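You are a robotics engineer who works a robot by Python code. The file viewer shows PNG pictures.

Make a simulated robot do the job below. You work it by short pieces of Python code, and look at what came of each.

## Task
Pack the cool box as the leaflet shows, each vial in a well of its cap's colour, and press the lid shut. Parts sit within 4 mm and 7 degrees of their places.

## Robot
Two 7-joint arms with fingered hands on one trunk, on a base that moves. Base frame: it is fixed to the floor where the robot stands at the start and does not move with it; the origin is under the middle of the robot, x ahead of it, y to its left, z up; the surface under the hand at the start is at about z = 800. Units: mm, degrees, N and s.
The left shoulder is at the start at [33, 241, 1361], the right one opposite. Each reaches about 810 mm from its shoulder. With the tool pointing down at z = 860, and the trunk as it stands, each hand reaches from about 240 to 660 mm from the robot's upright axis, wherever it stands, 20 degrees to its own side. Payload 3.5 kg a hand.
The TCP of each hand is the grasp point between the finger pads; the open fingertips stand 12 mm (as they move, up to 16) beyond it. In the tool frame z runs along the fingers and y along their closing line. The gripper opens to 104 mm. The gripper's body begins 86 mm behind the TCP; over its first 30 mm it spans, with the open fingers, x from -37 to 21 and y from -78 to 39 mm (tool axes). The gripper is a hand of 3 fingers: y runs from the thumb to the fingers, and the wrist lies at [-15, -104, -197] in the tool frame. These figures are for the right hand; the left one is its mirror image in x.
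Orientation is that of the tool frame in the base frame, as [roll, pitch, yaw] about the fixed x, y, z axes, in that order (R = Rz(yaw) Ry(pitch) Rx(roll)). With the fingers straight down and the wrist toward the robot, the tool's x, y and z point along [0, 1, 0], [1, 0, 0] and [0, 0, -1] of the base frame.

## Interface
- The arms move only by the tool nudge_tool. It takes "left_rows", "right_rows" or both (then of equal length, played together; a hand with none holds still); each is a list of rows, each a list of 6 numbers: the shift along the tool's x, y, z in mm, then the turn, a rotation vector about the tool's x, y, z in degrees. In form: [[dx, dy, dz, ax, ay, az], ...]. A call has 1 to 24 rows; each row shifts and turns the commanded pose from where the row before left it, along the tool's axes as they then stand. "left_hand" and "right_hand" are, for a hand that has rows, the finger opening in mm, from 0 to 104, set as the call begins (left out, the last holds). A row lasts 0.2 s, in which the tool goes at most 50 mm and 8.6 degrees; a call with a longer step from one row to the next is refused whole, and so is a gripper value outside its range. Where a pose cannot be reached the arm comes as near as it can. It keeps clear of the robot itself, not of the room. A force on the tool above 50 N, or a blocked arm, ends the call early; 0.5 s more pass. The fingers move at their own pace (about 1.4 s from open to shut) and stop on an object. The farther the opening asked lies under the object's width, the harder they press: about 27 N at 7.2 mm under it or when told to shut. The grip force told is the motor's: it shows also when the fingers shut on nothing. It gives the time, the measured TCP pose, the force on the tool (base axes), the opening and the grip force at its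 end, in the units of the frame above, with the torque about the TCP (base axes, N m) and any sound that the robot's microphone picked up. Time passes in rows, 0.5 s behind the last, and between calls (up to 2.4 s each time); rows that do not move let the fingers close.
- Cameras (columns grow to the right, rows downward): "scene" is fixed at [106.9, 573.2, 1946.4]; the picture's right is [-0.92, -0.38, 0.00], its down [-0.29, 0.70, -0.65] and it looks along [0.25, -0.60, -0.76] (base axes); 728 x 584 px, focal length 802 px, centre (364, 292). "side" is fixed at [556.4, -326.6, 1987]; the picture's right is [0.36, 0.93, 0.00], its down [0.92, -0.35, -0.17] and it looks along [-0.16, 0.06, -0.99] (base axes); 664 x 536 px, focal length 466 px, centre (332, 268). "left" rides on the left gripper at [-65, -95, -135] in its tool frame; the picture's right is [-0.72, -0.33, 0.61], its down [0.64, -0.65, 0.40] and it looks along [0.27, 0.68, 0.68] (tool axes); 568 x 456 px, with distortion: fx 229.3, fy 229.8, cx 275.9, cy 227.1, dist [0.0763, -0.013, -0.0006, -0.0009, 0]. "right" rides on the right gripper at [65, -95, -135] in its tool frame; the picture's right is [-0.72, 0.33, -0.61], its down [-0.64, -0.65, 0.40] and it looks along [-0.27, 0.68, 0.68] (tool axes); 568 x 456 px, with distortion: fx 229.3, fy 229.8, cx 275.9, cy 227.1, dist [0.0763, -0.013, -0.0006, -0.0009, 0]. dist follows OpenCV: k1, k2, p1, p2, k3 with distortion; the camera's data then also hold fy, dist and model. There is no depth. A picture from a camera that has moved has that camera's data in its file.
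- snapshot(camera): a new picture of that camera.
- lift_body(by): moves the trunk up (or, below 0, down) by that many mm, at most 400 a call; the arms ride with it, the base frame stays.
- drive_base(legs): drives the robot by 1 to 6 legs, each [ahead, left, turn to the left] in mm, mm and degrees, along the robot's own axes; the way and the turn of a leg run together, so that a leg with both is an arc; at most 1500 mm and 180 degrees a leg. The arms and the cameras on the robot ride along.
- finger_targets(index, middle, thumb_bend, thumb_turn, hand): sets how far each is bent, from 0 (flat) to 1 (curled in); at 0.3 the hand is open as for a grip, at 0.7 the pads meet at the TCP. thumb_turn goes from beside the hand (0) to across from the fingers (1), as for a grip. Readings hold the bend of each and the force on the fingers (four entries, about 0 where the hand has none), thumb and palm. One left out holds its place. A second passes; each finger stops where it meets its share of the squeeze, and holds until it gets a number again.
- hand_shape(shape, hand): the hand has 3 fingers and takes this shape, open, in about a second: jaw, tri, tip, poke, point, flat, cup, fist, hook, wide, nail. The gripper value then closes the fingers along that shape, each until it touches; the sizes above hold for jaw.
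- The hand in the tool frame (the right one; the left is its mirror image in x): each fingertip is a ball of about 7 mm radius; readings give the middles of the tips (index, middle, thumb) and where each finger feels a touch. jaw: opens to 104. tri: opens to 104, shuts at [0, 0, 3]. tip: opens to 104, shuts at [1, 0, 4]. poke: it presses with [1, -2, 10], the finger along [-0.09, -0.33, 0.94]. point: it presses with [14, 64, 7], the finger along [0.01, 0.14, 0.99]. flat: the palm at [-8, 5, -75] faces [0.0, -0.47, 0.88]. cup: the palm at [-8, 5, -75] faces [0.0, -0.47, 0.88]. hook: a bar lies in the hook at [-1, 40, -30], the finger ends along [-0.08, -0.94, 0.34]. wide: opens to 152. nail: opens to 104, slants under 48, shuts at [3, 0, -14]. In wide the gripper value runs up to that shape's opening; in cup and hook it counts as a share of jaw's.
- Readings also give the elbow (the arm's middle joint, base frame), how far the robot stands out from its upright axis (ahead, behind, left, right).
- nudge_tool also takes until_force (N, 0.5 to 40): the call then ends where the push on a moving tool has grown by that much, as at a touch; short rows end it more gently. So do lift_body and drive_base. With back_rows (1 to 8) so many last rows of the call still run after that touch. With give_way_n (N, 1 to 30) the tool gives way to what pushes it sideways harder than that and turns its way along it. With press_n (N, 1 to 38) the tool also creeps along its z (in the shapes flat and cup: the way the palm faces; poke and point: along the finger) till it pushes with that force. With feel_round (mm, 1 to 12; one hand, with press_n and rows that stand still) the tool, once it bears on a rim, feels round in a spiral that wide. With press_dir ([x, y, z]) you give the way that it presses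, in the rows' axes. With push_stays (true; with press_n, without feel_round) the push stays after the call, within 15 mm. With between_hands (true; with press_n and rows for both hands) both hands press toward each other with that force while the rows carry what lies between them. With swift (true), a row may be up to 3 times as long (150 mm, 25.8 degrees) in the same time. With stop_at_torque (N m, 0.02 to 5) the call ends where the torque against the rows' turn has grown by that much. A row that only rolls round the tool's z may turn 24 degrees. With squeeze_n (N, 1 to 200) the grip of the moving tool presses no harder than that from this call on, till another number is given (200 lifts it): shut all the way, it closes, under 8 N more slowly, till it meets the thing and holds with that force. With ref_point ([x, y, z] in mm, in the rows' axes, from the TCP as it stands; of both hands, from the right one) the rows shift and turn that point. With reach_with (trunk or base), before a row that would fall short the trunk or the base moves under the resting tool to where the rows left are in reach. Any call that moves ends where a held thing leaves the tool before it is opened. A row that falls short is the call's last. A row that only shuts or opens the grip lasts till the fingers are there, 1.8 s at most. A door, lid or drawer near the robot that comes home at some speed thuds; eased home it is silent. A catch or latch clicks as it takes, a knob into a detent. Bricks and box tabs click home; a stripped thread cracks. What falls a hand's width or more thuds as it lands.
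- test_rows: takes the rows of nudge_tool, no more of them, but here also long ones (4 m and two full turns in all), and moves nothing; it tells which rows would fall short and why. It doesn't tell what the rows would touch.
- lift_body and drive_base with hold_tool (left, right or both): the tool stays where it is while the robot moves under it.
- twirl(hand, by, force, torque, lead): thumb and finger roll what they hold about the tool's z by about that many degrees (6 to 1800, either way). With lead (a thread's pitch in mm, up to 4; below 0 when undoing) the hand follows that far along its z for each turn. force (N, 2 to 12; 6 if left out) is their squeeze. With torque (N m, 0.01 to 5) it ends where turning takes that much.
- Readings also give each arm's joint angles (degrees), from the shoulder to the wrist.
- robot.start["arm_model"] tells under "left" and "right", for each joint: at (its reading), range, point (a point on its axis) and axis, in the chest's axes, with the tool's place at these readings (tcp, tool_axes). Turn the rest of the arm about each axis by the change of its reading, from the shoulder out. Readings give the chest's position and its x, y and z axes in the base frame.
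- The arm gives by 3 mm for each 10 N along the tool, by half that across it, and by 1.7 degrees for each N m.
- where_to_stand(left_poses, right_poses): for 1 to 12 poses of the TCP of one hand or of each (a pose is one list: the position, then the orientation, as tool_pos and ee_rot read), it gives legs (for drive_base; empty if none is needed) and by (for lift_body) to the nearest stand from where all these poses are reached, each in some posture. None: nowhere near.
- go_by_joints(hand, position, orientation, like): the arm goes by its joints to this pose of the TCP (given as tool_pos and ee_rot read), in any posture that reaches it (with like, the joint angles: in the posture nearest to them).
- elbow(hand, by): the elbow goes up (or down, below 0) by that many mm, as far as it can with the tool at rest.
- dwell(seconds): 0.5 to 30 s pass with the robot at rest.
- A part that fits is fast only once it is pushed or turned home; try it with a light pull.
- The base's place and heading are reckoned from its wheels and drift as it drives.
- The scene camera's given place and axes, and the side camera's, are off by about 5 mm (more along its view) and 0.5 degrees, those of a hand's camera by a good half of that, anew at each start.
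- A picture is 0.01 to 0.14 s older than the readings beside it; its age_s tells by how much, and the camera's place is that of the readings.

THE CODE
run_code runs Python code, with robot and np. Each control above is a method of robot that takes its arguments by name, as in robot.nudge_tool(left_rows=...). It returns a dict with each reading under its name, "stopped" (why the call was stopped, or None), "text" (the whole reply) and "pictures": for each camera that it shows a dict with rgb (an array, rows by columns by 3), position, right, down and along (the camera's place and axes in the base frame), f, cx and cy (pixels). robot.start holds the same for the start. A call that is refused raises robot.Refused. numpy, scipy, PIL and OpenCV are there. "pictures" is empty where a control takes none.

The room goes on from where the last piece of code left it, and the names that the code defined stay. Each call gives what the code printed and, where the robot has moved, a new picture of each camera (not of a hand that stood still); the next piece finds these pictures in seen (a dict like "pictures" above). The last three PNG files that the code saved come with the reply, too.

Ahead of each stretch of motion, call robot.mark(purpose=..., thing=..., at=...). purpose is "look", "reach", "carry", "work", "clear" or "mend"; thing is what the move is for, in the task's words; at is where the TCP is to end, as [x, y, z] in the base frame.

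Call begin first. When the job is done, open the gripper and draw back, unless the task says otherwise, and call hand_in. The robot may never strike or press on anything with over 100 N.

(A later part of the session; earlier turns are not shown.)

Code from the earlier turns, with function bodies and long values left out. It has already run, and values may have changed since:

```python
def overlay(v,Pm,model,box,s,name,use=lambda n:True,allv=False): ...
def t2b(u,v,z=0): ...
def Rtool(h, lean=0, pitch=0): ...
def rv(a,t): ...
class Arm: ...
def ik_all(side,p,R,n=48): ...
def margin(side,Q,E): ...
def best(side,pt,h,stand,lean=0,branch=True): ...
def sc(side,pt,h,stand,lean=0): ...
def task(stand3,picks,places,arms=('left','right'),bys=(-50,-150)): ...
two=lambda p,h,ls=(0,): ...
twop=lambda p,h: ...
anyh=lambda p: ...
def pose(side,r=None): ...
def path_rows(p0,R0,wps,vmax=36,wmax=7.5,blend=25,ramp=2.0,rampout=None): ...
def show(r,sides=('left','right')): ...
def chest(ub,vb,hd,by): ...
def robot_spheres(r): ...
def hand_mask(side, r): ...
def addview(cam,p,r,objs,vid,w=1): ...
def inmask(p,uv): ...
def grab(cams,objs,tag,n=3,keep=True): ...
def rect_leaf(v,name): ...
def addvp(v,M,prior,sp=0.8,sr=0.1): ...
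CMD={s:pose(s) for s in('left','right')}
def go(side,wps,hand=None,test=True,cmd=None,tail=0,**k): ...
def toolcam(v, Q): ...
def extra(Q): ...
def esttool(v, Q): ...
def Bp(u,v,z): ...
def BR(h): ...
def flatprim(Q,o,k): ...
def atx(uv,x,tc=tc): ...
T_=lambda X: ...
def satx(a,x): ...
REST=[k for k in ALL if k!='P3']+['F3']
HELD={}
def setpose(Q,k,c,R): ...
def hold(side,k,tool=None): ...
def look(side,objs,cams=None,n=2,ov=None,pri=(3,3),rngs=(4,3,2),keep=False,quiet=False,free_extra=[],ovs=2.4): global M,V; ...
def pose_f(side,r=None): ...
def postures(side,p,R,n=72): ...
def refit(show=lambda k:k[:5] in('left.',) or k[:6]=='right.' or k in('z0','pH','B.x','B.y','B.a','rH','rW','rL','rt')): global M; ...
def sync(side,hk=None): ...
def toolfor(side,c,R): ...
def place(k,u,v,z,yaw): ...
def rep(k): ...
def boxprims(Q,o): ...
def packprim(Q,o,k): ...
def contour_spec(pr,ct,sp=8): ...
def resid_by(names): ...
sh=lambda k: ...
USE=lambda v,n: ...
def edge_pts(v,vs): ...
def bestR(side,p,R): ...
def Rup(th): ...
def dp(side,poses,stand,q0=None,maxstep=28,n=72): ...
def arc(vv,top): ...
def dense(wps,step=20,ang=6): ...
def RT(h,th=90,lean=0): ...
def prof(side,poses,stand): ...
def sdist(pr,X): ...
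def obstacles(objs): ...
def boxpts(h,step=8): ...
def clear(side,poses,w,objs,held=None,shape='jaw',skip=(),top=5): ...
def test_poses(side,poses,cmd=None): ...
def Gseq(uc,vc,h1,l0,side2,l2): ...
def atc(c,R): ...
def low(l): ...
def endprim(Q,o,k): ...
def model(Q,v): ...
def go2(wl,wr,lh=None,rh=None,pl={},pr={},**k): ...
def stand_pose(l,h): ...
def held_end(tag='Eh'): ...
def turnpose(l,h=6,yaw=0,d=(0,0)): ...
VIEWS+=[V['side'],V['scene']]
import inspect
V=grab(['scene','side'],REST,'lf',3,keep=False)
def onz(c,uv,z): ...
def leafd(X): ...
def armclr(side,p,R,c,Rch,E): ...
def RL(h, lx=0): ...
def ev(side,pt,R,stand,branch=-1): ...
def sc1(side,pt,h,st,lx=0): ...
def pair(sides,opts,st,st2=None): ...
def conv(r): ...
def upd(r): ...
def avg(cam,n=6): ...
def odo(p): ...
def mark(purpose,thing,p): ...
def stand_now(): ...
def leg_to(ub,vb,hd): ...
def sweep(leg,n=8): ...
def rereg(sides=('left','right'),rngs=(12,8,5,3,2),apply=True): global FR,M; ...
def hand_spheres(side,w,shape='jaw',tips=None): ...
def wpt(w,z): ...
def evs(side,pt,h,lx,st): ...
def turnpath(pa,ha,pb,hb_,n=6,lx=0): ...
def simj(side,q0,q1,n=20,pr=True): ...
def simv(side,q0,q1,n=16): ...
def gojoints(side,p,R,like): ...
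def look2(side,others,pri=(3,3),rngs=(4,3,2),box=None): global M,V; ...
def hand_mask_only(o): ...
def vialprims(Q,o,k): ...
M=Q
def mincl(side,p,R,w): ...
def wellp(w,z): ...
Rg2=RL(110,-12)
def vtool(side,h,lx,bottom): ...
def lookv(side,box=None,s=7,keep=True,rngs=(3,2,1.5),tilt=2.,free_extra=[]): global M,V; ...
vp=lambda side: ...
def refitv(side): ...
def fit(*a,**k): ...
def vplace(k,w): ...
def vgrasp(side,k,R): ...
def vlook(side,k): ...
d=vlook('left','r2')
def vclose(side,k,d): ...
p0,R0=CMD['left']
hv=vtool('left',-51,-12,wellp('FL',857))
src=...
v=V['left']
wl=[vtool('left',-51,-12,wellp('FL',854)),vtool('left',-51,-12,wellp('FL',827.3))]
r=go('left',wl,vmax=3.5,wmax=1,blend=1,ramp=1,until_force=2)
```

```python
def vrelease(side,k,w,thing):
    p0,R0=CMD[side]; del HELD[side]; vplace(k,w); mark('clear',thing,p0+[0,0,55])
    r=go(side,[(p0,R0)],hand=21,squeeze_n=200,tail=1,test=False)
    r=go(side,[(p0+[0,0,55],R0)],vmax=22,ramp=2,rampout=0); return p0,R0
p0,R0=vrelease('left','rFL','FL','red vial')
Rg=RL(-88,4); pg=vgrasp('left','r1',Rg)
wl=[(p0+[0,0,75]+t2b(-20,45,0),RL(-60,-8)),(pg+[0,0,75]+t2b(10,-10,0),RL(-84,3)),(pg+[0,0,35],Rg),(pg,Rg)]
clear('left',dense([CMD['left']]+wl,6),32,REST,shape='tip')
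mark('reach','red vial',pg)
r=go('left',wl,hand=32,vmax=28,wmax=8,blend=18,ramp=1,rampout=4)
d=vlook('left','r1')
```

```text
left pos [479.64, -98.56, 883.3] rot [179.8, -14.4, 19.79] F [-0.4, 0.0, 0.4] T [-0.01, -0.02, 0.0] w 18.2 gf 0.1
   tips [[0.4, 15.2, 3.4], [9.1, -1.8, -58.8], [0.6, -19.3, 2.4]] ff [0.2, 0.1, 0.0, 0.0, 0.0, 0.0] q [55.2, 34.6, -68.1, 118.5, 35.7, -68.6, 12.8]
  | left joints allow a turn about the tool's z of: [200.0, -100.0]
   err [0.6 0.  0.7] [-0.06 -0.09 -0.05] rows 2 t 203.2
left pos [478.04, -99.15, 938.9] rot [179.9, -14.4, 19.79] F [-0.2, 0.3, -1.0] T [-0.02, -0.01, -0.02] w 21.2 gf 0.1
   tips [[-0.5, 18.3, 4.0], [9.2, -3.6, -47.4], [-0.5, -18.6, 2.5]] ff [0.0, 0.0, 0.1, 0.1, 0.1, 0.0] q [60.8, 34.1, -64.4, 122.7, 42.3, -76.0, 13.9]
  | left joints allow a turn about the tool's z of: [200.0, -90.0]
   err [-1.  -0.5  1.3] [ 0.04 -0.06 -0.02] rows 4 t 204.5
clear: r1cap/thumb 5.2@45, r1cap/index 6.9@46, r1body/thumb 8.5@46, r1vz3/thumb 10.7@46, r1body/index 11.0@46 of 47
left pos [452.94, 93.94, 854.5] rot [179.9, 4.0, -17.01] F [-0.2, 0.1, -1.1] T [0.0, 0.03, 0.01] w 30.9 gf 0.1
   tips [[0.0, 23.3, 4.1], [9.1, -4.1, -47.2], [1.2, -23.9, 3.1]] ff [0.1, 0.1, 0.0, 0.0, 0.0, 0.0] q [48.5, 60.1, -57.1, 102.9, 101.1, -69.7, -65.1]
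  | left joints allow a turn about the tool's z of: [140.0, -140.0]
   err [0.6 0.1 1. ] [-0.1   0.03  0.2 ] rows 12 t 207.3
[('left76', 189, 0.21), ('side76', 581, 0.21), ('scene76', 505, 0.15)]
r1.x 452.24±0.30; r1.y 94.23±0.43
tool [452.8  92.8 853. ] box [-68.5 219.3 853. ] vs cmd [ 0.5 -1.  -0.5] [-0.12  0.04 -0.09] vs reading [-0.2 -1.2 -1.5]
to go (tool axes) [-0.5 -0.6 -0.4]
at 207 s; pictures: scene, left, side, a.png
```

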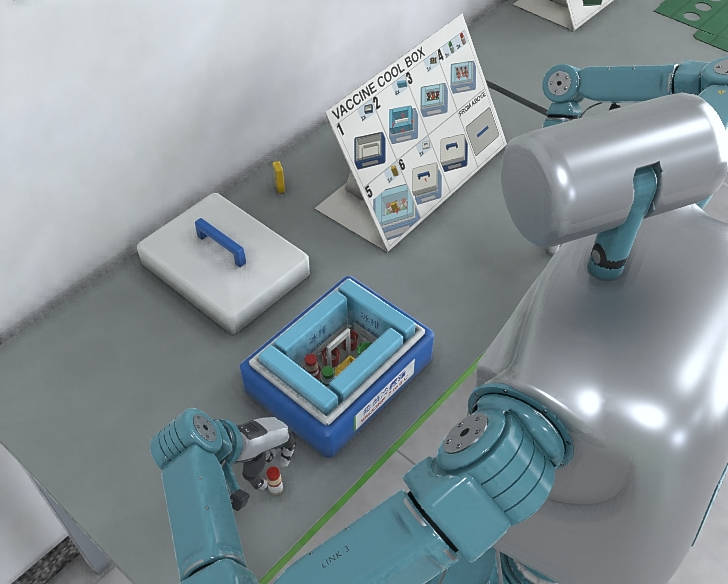

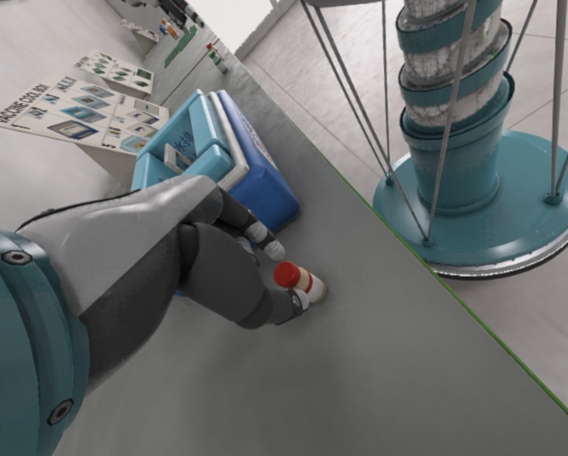

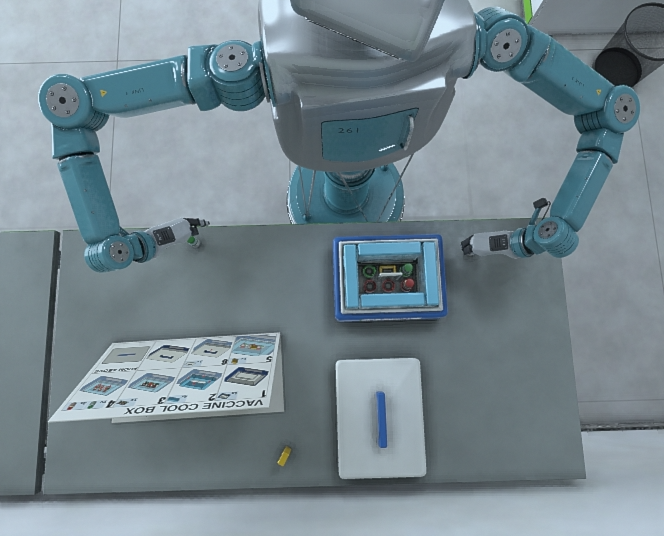

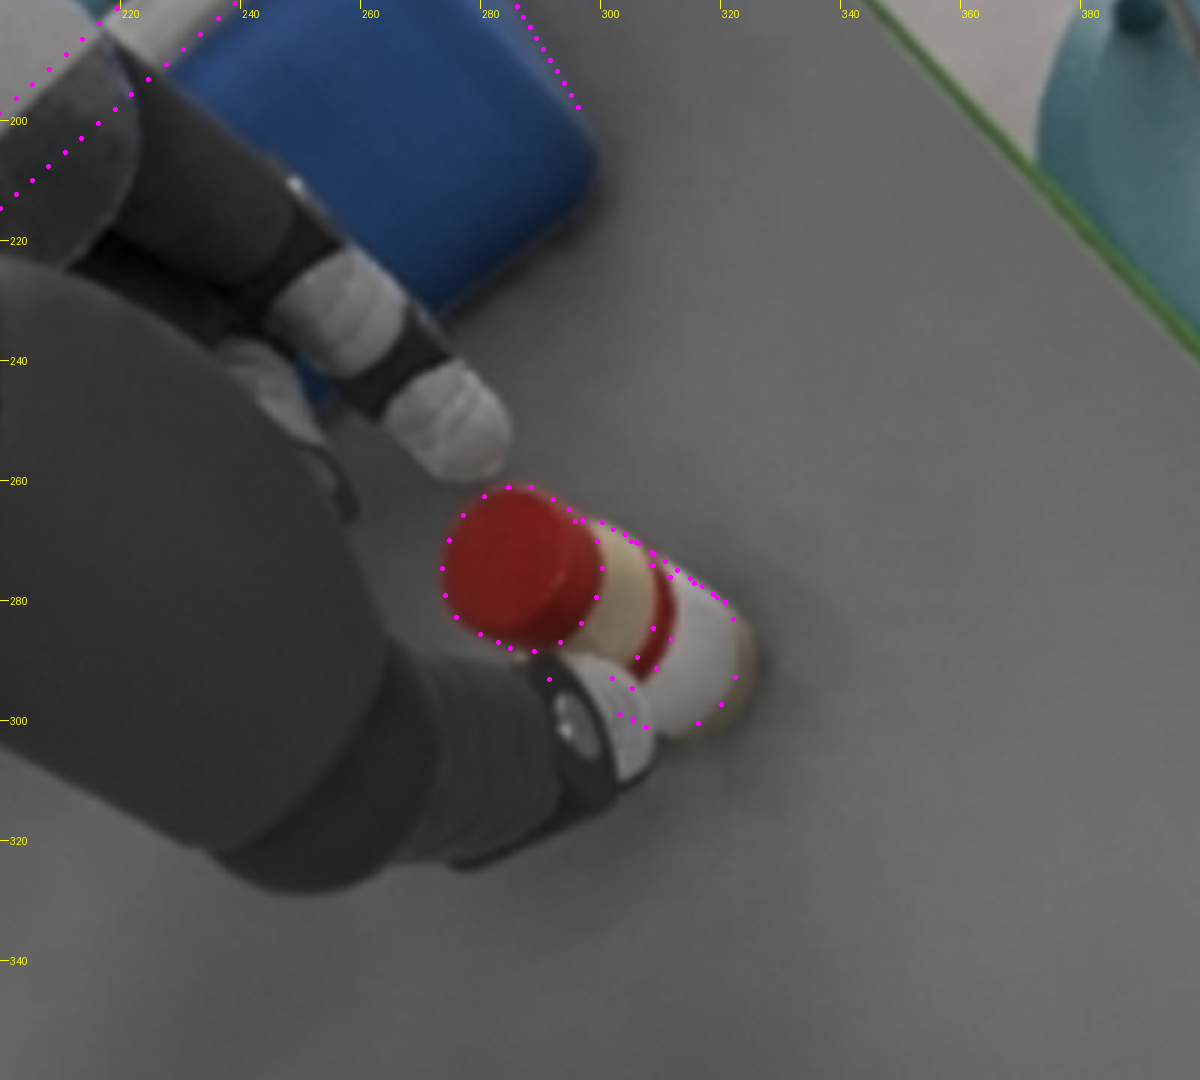

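```python
vclose('left','r1',d*0.6)
p0,R0=CMD['left']; hv=vtool('left',-90,4,wellp('FM',857))
wl=[(p0+[0,0,65],R0),(p0*[1,1,0]+[0,0,985]+t2b(15,-35,0),R0),(hv[0]*[1,1,0]+[0,0,988]+t2b(0,20,0),hv[1]),(hv[0]+[0,0,50]+t2b(5,0,0),hv[1]),(hv[0]+[0,0,15]+t2b(3,0,0),hv[1]),hv]
clear('left',dense([CMD['left']]+wl,6)[3:],15,REST,vp('left'),shape='tip')
mark('carry','red vial',hv[0]-[0,0,29])
r=go('left',wl,vmax=28,wmax=6,blend=16,ramp=2,rampout=4)
lookv('left'); refitv('left')
```

```text
left pos [452.84, 93.84, 854.9] rot [179.9, 4.0, -17.01] F [-0.8, -0.4, -1.2] T [-0.02, -0.03, -0.02] w 13.2 gf 7.4
   tips [[0.7, 13.2, 3.5], [8.2, -3.2, -58.2], [0.0, -16.3, 2.8]] ff [7.7, 0.1, 0.1, 0.0, 7.7, 0.0] q [48.5, 60.1, -57.1, 102.9, 101.1, -69.7, -65.1]
  | left joints allow a turn about the tool's z of: [140.0, -140.0]
   err [0.2 0.6 1.6] [ 0.02 -0.01  0.29] rows 6 t 209.7
[[-0.6, 8.7, 5.8], None, [-0.9, -10.9, 2.7]]
[('left77', 173, 0.19), ('scene77', 494, 0.15), ('side77', 566, 0.2)]
rh77.x 451.55±0.50; rh77.y 94.60±0.88; rh77.z 800.07±0.49; rh77.rx 1.03±1.03; rh77.ry 0.60±0.65
tool vs cmd [-0.  -0.6  0.1]
bottom in tool [ 2.1 -1.7 53.3] cap [-0.6 -0.9  3.6] | vs well NL [-50.8 174.6 800.1] axis [ 0.016 -0.014  1.   ]
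clear: KBbar/held 5.0@67, KBw1/held 8.7@67, KBbar/thumb 9.0@67, KBbar/index 9.1@67, PF/held 11.1@59 of 68
left pos [464.38, -141.5, 910.4] rot [179.3, 2.9, -18.91] F [0.3, -1.0, -0.2] T [-0.01, -0.01, 0.0] w 13.2 gf 8.0
   tips [[0.7, 13.2, 3.5], [8.0, -2.5, -58.4], [0.0, -15.9, 2.2]] ff [7.4, 0.1, 0.1, 0.1, 7.5, 0.0] q [66.6, 24.0, -65.6, 90.7, 87.9, -72.1, -39.8]
  | left joints allow a turn about the tool's z of: [130.0, -190.0]
   err [0.7 2.4 0. ] [ 0.13 -0.29  0.34] rows 18 t 213.8
[('left78', 349, 0.22), ('scene78', 335, 0.13), ('side78', 331, 0.19)]
rh78.x 464.61±1.04; rh78.y -140.87±1.34; rh78.z 857.58±0.40; rh78.rx 0.50±1.57; rh78.ry -0.99±1.24
tool vs cmd [0.5 1.6 0.6]
bottom in tool [ 2.5 -2.2 53.3] cap [-0.6 -0.9  3.6] | vs well FM [6.000e-01 2.300e+00 8.576e+02] axis [-0.014 -0.013  1.   ]
B.x 445.95±0.15; B.y -136.86±0.15; B.a -19.06±0.03; KB.x 445.48±0.18; KB.y -136.52±0.20; KB.z 822.16±0.21; KB.a 160.60±0.12; KB.rx -0.02±0.09; KB.ry 0.06±0.08
vs well FM [3.000e-01 2.200e+00 8.576e+02] axis [-0.016 -0.014  1.   ]
at 214 s; pictures: scene, left, side, a.png
```

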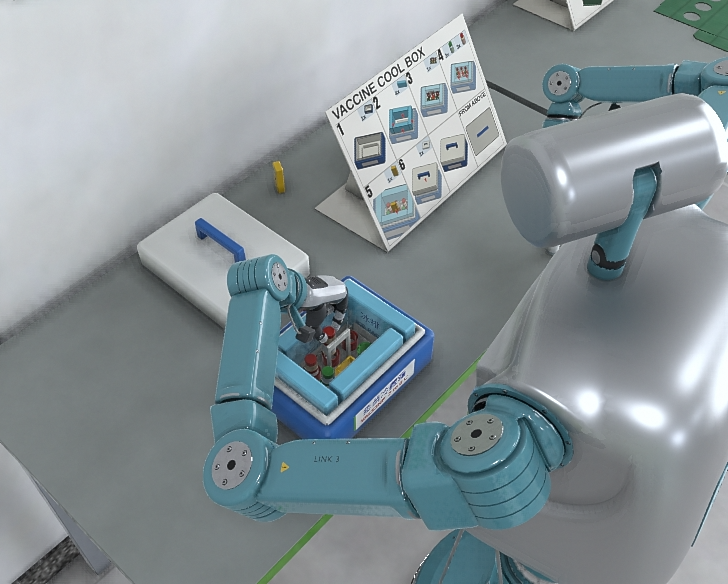

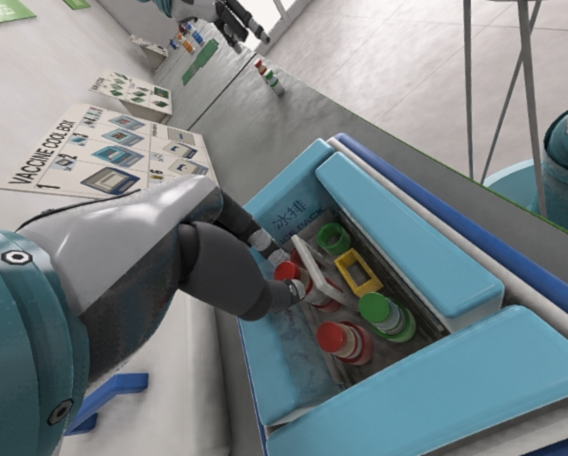

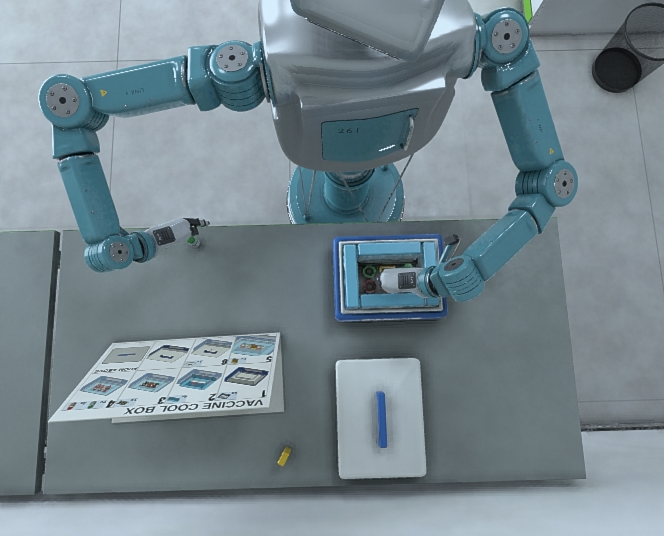

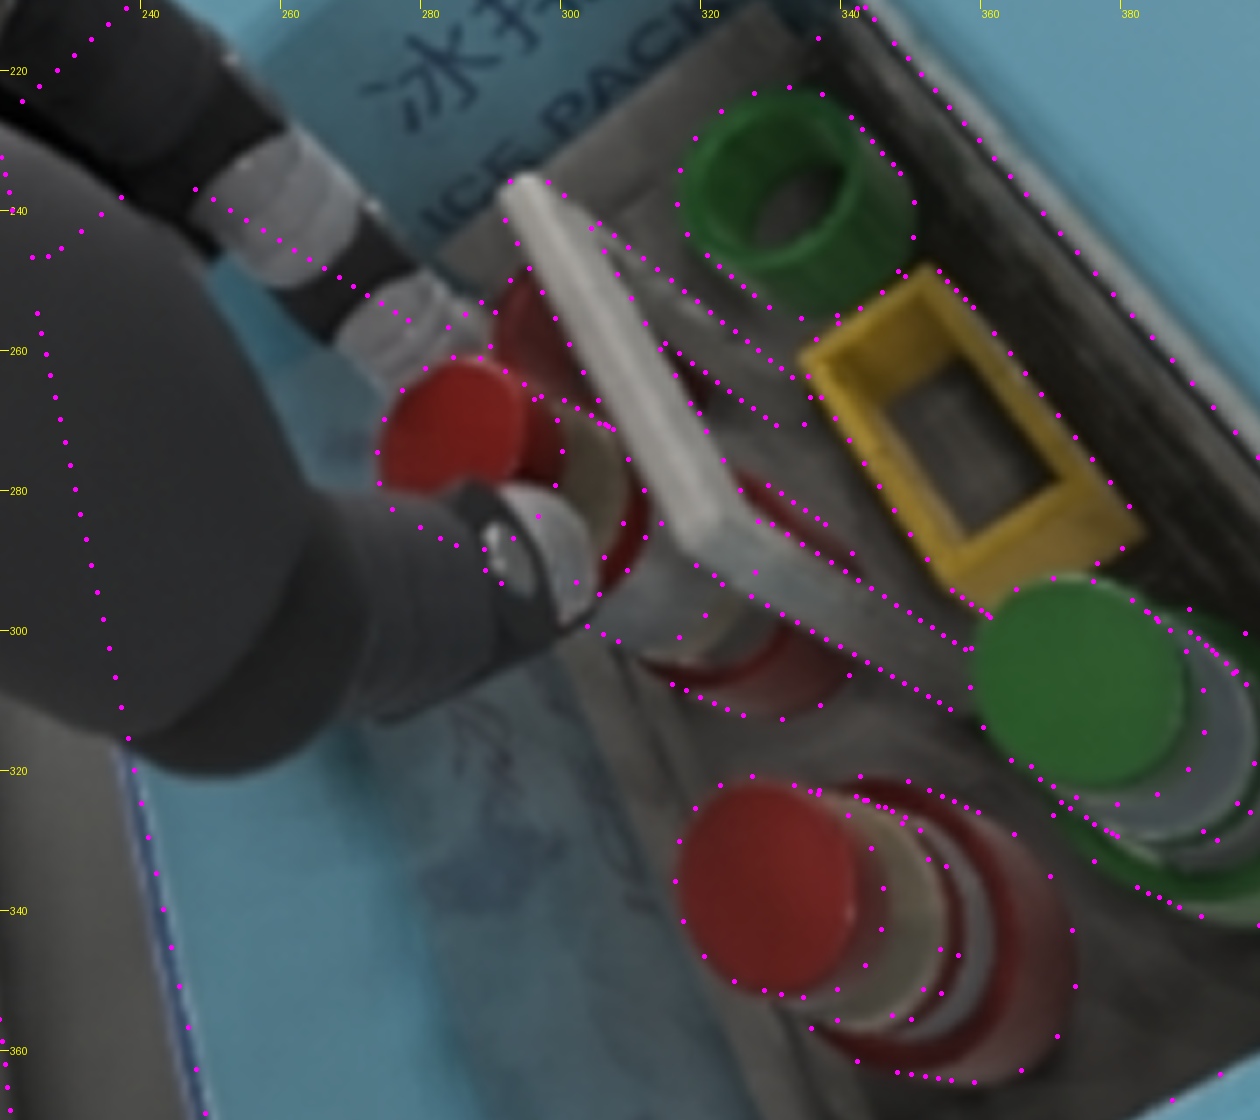

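```python
wl=[vtool('left',-90,4,wellp('FM',854.5)+t2b(0,0.3,0)),vtool('left',-90,4,wellp('FM',827.3)+t2b(0,0.3,0))]
r=go('left',wl,vmax=3.5,wmax=1,blend=1,ramp=1,until_force=2); print(r['left_touch'])
lookv('left',keep=False)
```

```text
left pos [464.17, -143.6, 881.7] rot [178.3, 3.8, -19.21] F [-0.3, 0.3, 0.9] T [0.01, -0.01, -0.02] w 13.2 gf 7.3
   tips [[0.7, 13.2, 3.5], [8.0, -2.5, -58.4], [0.0, -15.9, 2.2]] ff [7.7, 0.0, 0.0, 0.0, 8.0, 0.0] q [63.7, 22.9, -66.2, 87.0, 87.6, -70.2, -44.0]
  | left joints allow a turn about the tool's z of: [130.0, -120.0]
   err [-0.4 -0.1  1.1] [-0.14  0.16  0.1 ] rows 10 t 216.2
[[-0.5, 8.6, 5.4], None, [-1.5, -10.5, 2.9]]
[('left79', 319, 0.18), ('scene79', 331, 0.12), ('side79', 331, 0.18)]
rh79.x 463.15±1.25; rh79.y -143.28±1.40; rh79.z 827.90±0.38; rh79.rx -0.01±1.65; rh79.ry -0.22±1.51
tool vs cmd [-0.6 -0.7  0.6]
bottom in tool [ 2.4 -2.  53.2] cap [-1.  -0.7  3.5] | vs well FM [-1.000e-01 -5.000e-01  8.279e+02] axis [-0.004 -0.001  1.   ]
at 216 s; pictures: scene, left, side, a.png
```

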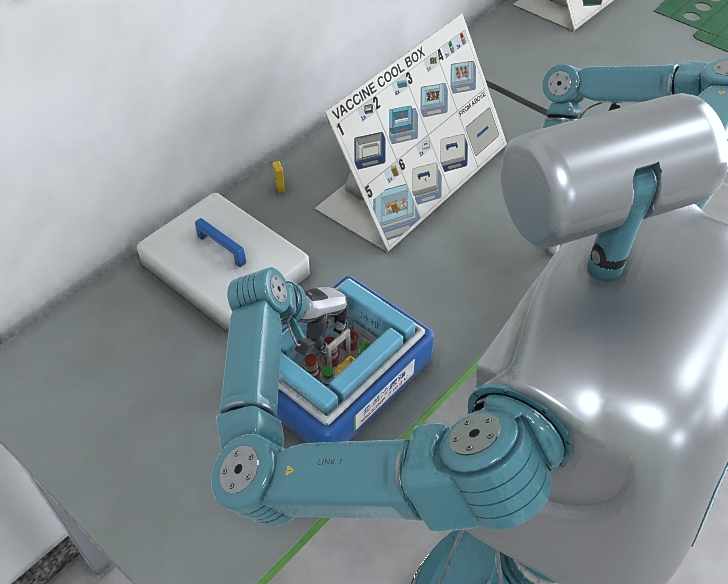

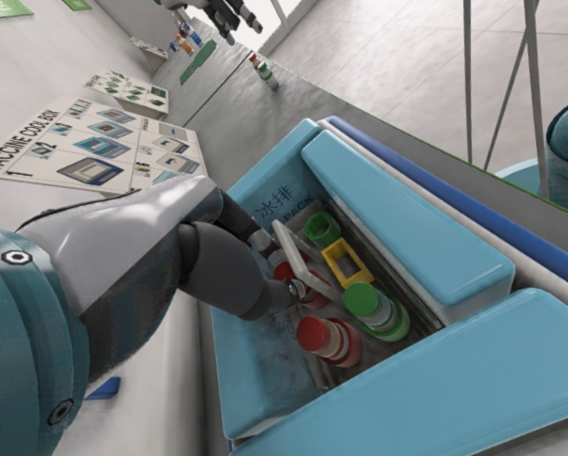

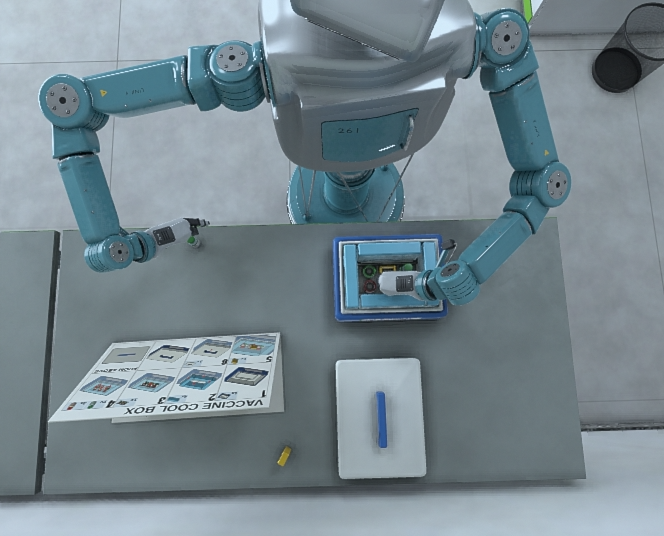

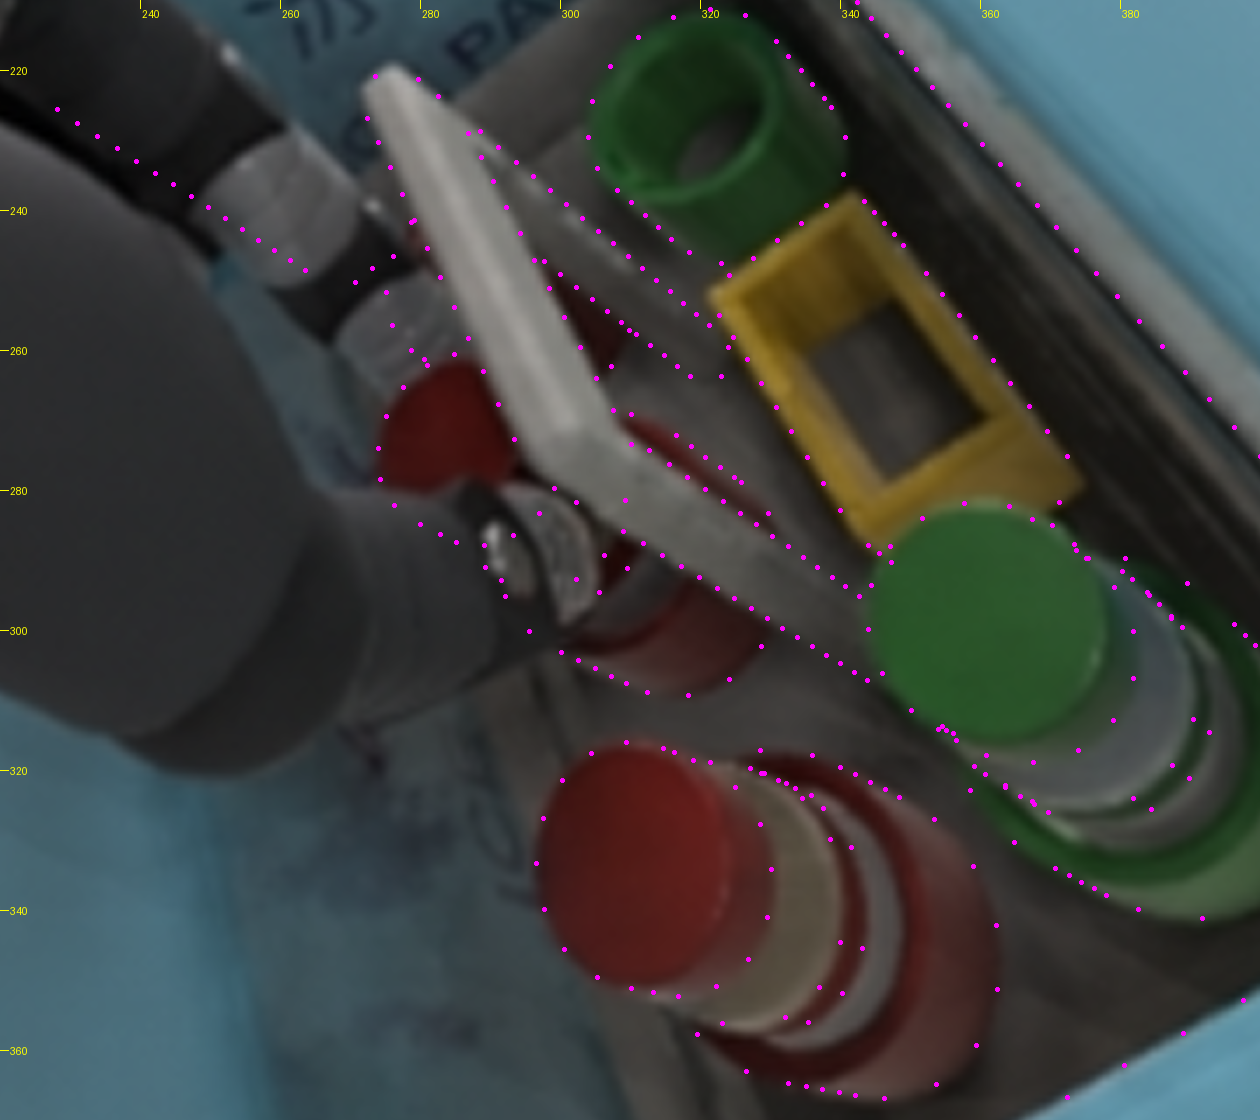

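```python
p0,R0=vrelease('left','rFM','FM','red vial')
pg=vgrasp('right','g2',Rg2)
wl=[(p0+[0,0,85]+t2b(0,30,0),R0),(Bp(30,180,1000),RL(-90,4))]; wr=[(pg+[0,0,35],Rg2),(pg,Rg2)]
clear('right',dense([CMD['right']]+wr,6),32,REST,shape='tip')
mark('reach','green vial',pg)
r=go2(wl,wr,rh=32,pl=dict(vmax=28,ramp=1,rampout=2),pr=dict(vmax=9,ramp=2,rampout=2))
d=vlook('right','g2')
```

```text
left pos [463.97, -143.9, 879.8] rot [178.3, 3.8, -19.21] F [-0.1, 0.2, 0.5] T [0.02, 0.0, -0.01] w 21.6 gf 0.1
   tips [[0.6, 17.4, 4.0], [8.7, -3.2, -49.8], [0.1, -19.4, 3.7]] ff [0.0, 0.0, 0.0, 0.1, 0.0, 0.1] q [63.6, 22.9, -66.2, 87.0, 87.6, -70.1, -44.0]
  | left joints allow a turn about the tool's z of: [130.0, -120.0]
   err [ 0.   0.3 -1.4] [-0.21  0.19  0.1 ] rows 2 t 218.0
left pos [463.47, -144.1, 936.2] rot [178.6, 3.7, -19.11] F [0.3, -0.1, 0.1] T [0.01, -0.02, 0.02] w 21.7 gf 0.1
   tips [[0.6, 17.4, 4.0], [8.8, -3.9, -46.4], [0.1, -19.4, 3.7]] ff [0.0, 0.0, 0.0, 0.0, 0.1, 0.0] q [68.9, 23.9, -64.8, 91.3, 90.6, -73.8, -38.3]
  | left joints allow a turn about the tool's z of: [130.0, -200.0]
   err [-0.5  0.1  0. ] [0.04 0.   0.18] rows 4 t 219.3
clear: g2cap/thumb 5.4@10, g2cap/index 6.7@11, g2body/thumb 8.6@11, g2vz3/thumb 10.8@11, g2body/index 10.8@11 of 12
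left pos [533.48, 23.55, 998.7] rot [179.6, 4.2, -19.31] F [-0.1, -0.2, 0.2] T [-0.01, 0.01, 0.0] w 21.7 gf 0.2
   tips [[0.6, 17.4, 4.0], [8.8, -3.9, -46.4], [0.1, -19.4, 3.7]] ff [0.1, 0.0, 0.0, 0.0, 0.1, 0.1] q [73.2, 42.7, -55.2, 86.7, 105.1, -89.5, -55.4]
right pos [180.46, -561.87, 854.8] rot [-180.0, -12.0, -179.41] F [-0.9, 0.6, 0.0] T [-0.03, 0.02, 0.0] w 30.3 gf 0.1
   tips [[-0.5, 23.4, 4.4], [-8.9, -3.6, -46.7], [0.0, -23.7, 2.6]] ff [0.0, 0.0, 0.1, 0.1, 0.0, 0.1] q [95.9, 89.5, -120.3, 94.8, 123.5, -77.8, -106.4]
  | left joints allow a turn about the tool's z of: [120.0, -230.0]
  | right joints allow a turn about the tool's z of: [220.0, -110.0]
left err [ 0.4  0.1 -1.3]
right err [-0.5  0.5  1.4]
[('right80', 178, 0.21), ('side80', 584, 0.21), ('scene80', 457, 0.15)]
g2.x 180.05±0.25; g2.y -562.86±0.43
tool [ 180.4 -562.3  853.5] box [-112.  -488.8  853.5] vs cmd [-0.5  0.1  0.1] [ 0.05 -0.03 -0.06] vs reading [-0.  -0.4 -1.3]
to go (tool axes) [-0.6 -0.1 -0. ]
at 222 s; pictures: scene, right, left, side, a.png
```

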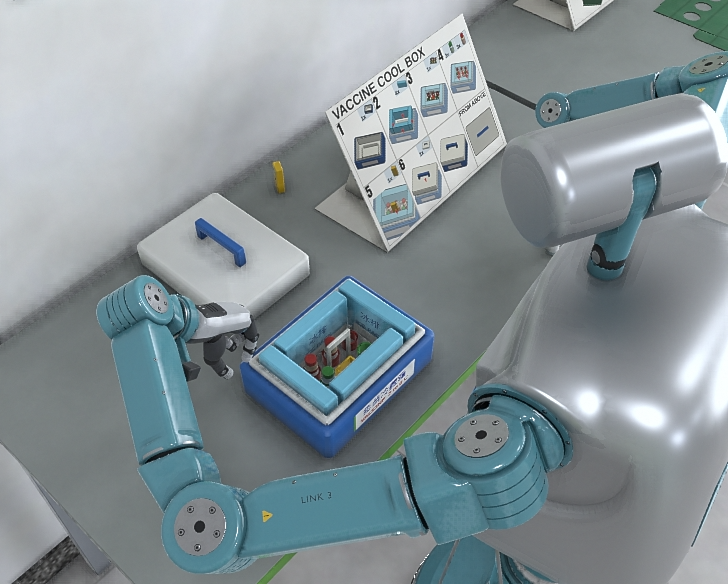

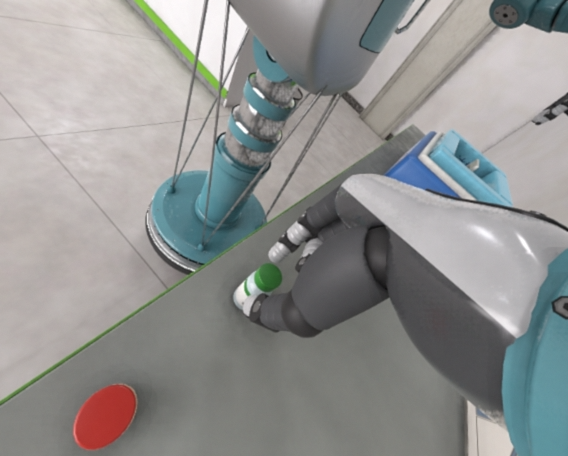

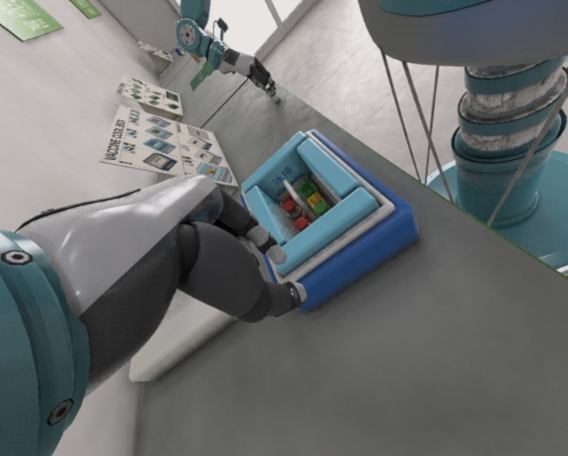

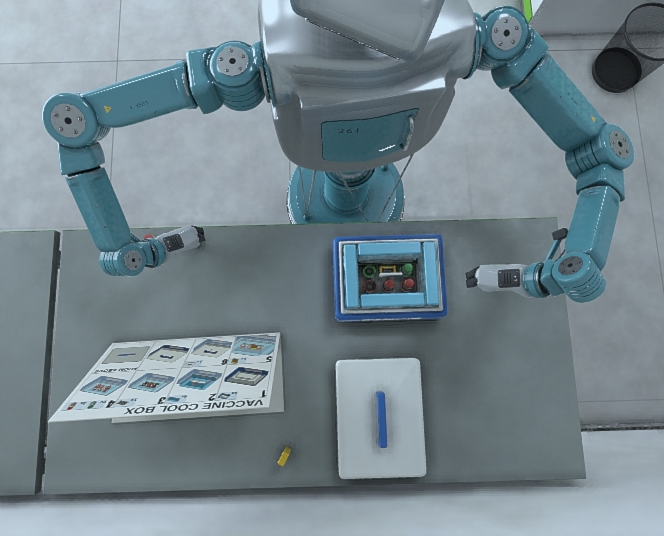

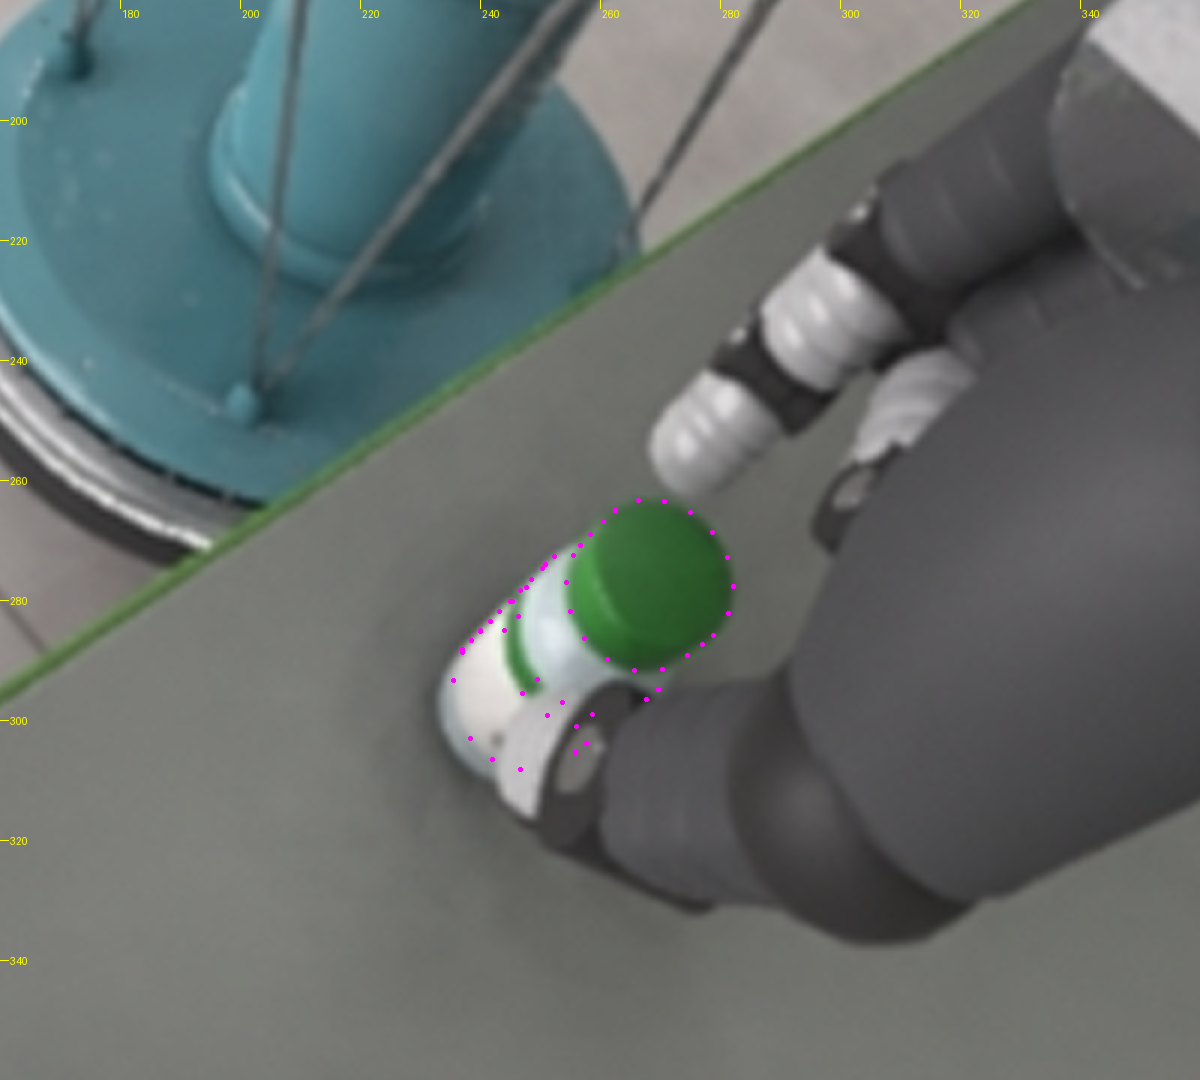

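```python
vclose('right','g2',d*0.6)
p0,R0=CMD['right']; hv=vtool('right',126,-12,wellp('NR',857))
wl=[(p0+[0,0,60],R0),(p0*[1,1,0]+[0,0,975]+t2b(30,130,0),RL(114,-12)),(hv[0]*[1,1,0]+[0,0,988]+t2b(-15,-130,0),RL(123,-12)),(hv[0]*[1,1,0]+[0,0,985]+t2b(0,-15,0),hv[1]),(hv[0]+[0,0,45],hv[1]),hv]
clear('right',dense([CMD['right']]+wl,6)[3:],15,REST,vp('right'),shape='tip')
mark('carry','green vial',hv[0]-[0,0,27])
r=go('right',wl,vmax=32,wmax=6,blend=20,ramp=2,rampout=4)
lookv('right'); refitv('right')
```

```text
right pos [180.46, -561.97, 854.8] rot [-180.0, -12.0, -179.41] F [1.5, -0.4, -0.9] T [0.02, 0.01, -0.03] w 13.7 gf 7.3
   tips [[1.0, 14.7, 5.0], [-8.5, -3.0, -57.4], [0.0, -15.0, 3.2]] ff [7.6, 0.0, 0.1, 0.0, 7.6, 0.0] q [95.9, 89.5, -120.3, 94.8, 123.5, -77.7, -106.4]
  | right joints allow a turn about the tool's z of: [220.0, -110.0]
   err [-0.3  0.4  1.4] [-0.05  0.03 -0.15] rows 6 t 223.9
[[0.5, 9.3, 3.7], None, [0.5, -9.9, 3.7]]
[('right81', 152, 0.17), ('scene81', 450, 0.15), ('side81', 572, 0.21)]
gh81.x 179.89±0.49; gh81.y -563.68±1.06; gh81.z 800.13±0.54; gh81.rx -0.74±1.27; gh81.ry -0.02±0.69
tool vs cmd [-0.4  0.   0.1]
bottom in tool [-10.6  -1.3  52.4] cap [-0.3 -0.7  3.6] | vs well NR [ -92.2 -444.8  800.1] axis [-0.005  0.012  1.   ]
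clear: KBw3/held 8.7@98, PN/index 10.7@98, PR/thumb 13.7@98, KBbar/held 14.9@96, KBpost1/held 14.9@96 of 99
right pos [414.86, -173.92, 909.7] rot [179.5, -12.1, -163.21] F [-0.1, 0.0, 0.0] T [0.01, -0.01, -0.02] w 13.7 gf 7.5
   tips [[1.0, 14.7, 5.0], [-8.4, -1.6, -58.2], [0.0, -15.0, 3.2]] ff [7.2, 0.1, 0.0, 0.0, 7.2, 0.0] q [94.0, 19.7, -106.4, 82.3, 130.6, -64.2, -67.2]
  | right joints allow a turn about the tool's z of: [50.0, -110.0]
   err [ 2.2 -1.2 -0.7] [-0.32  0.06 -0.11] rows 22 t 228.7
[('right82', 142, 0.34), ('scene82', 401, 0.15), ('side82', 425, 0.18)]
gh82.x 413.61±0.47; gh82.y -174.22±1.27; gh82.z 854.72±0.40; gh82.rx -0.49±1.48; gh82.ry 0.11±0.72
tool vs cmd [ 1.1 -0.3 -2.3]
bottom in tool [-10.8  -1.6  52.3] cap [-0.4 -0.7  3.6] | vs well NR [ 1.500e+00 -4.000e-01  8.547e+02] axis [-0.003  0.008  1.   ]
B.x 446.04±0.15; B.y -136.92±0.15; B.a -19.05±0.03; KB.x 445.60±0.17; KB.y -136.60±0.19; KB.z 822.12±0.21; KB.a 160.68±0.11; KB.rx -0.03±0.09; KB.ry 0.07±0.08
vs well NR [ 1.400e+00 -3.000e-01  8.547e+02] axis [-0.001  0.008  1.   ]
at 229 s; pictures: scene, right, side, a.png
```

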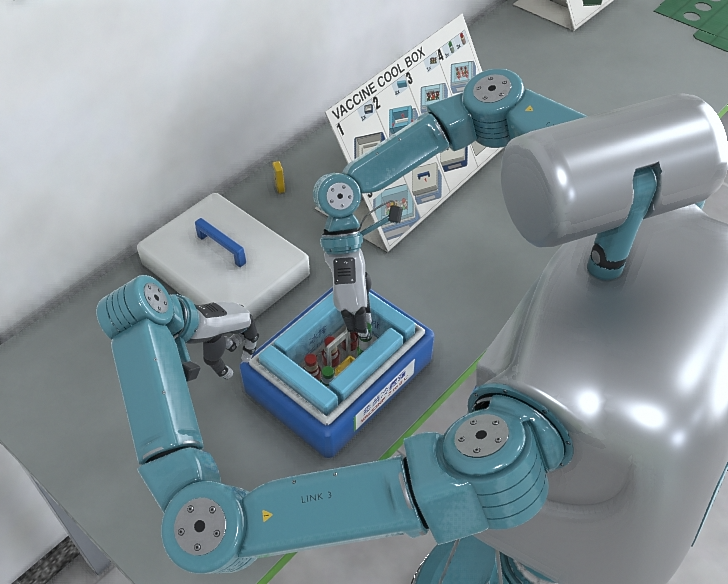

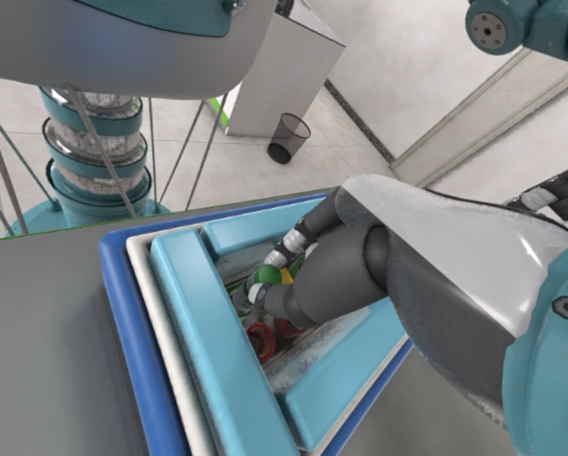

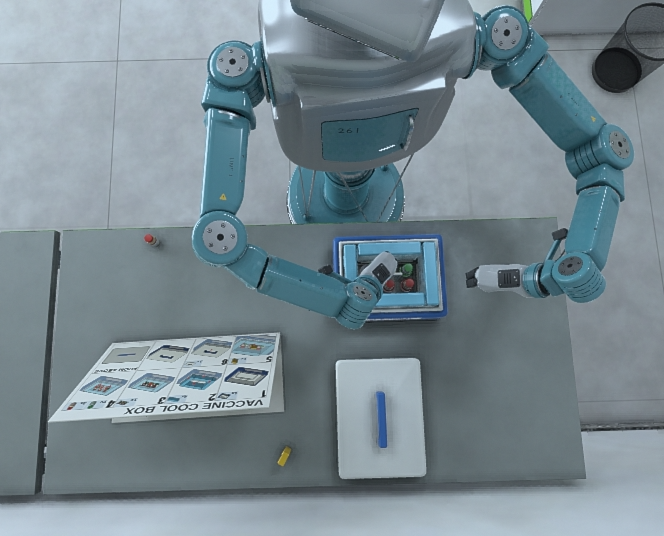

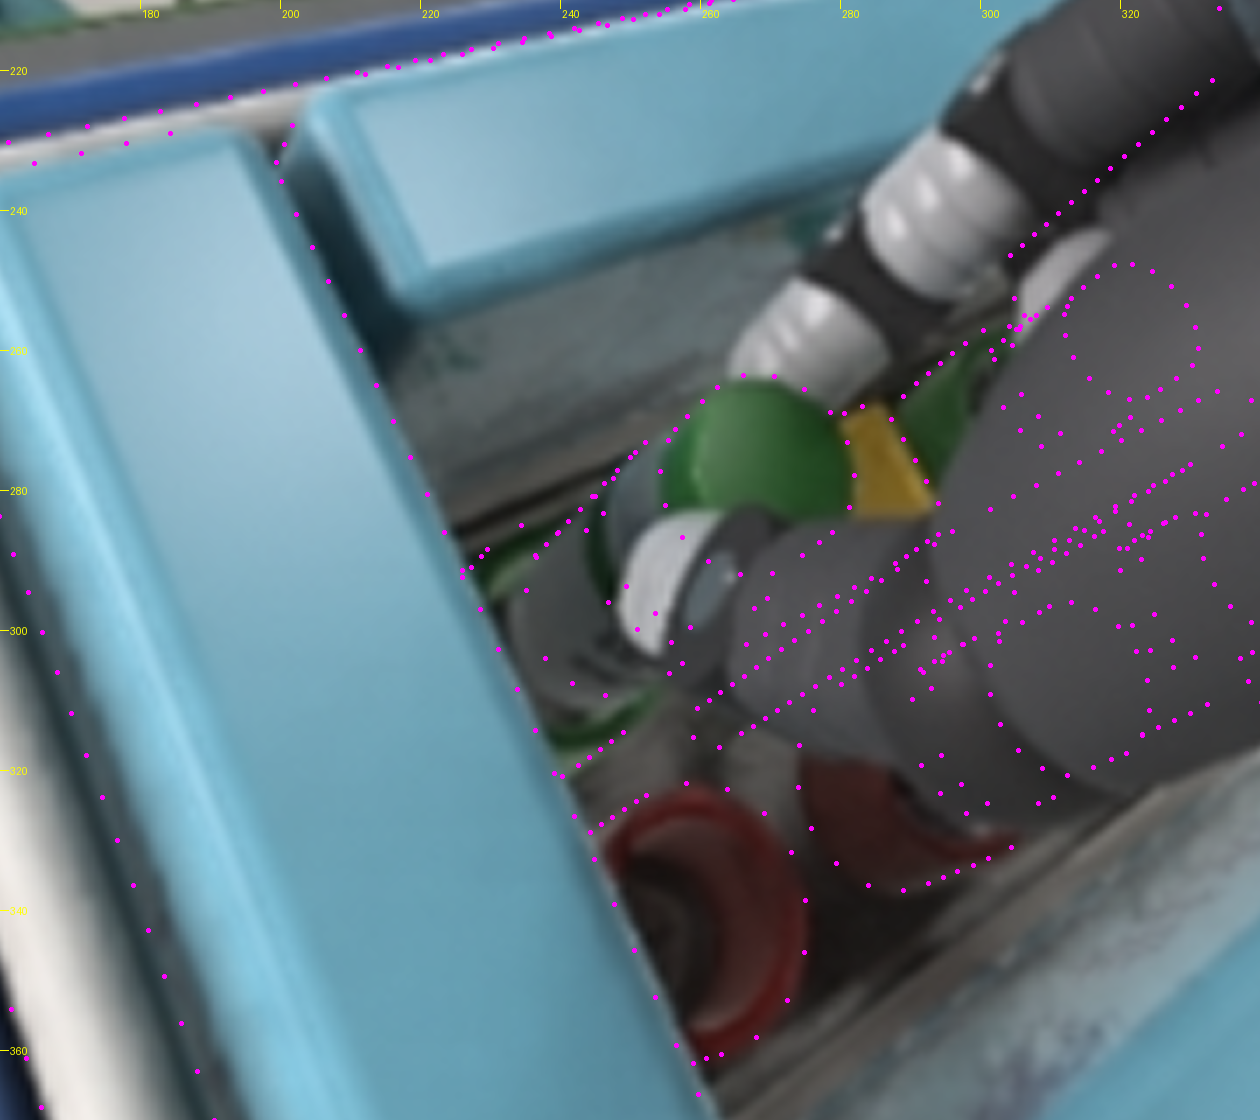

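```python
wl=[vtool('right',126,-12,wellp('NR',853.5)+t2b(0.2,0,0)),vtool('right',126,-12,wellp('NR',829.3)+t2b(0.2,0,0))]
r=go('right',wl,vmax=3.2,wmax=1,blend=0.7,ramp=2,rampout=1,until_force=2); print(r['right_touch'])
lookv('right',keep=False)
```

```text
right pos [413.47, -171.52, 882.2] rot [179.2, -12.1, -163.21] F [-0.3, 0.2, -1.0] T [-0.02, -0.01, 0.01] w 13.6 gf 7.5
   tips [[1.0, 14.7, 5.0], [-8.4, -1.6, -58.2], [1.2, -15.7, 3.5]] ff [7.2, 0.0, 0.0, 0.1, 7.1, 0.1] q [90.5, 19.1, -106.4, 80.2, 129.1, -63.3, -69.2]
  | right joints allow a turn about the tool's z of: [40.0, -110.0]
   err [ 0.6  1.3 -0.7] [-0.17  0.16 -0.18] rows 10 t 231.1
[[0.2, 9.1, 3.8], None, [0.2, -9.9, 3.5]]
[('right83', 96, 0.23), ('scene83', 381, 0.15), ('side83', 444, 0.19)]
gh83.x 411.74±1.08; gh83.y -173.43±1.57; gh83.z 828.82±0.39; gh83.rx -0.11±1.78; gh83.ry 0.61±1.36
tool vs cmd [-0.4  0.4 -0.5]
bottom in tool [-10.3  -1.7  52.6] cap [-0.4 -0.8  3.8] | vs well NR [-8.000e-01 -2.000e-01  8.288e+02] axis [0.008 0.008 1.   ]
at 231 s; pictures: scene, right, side, a.png
```

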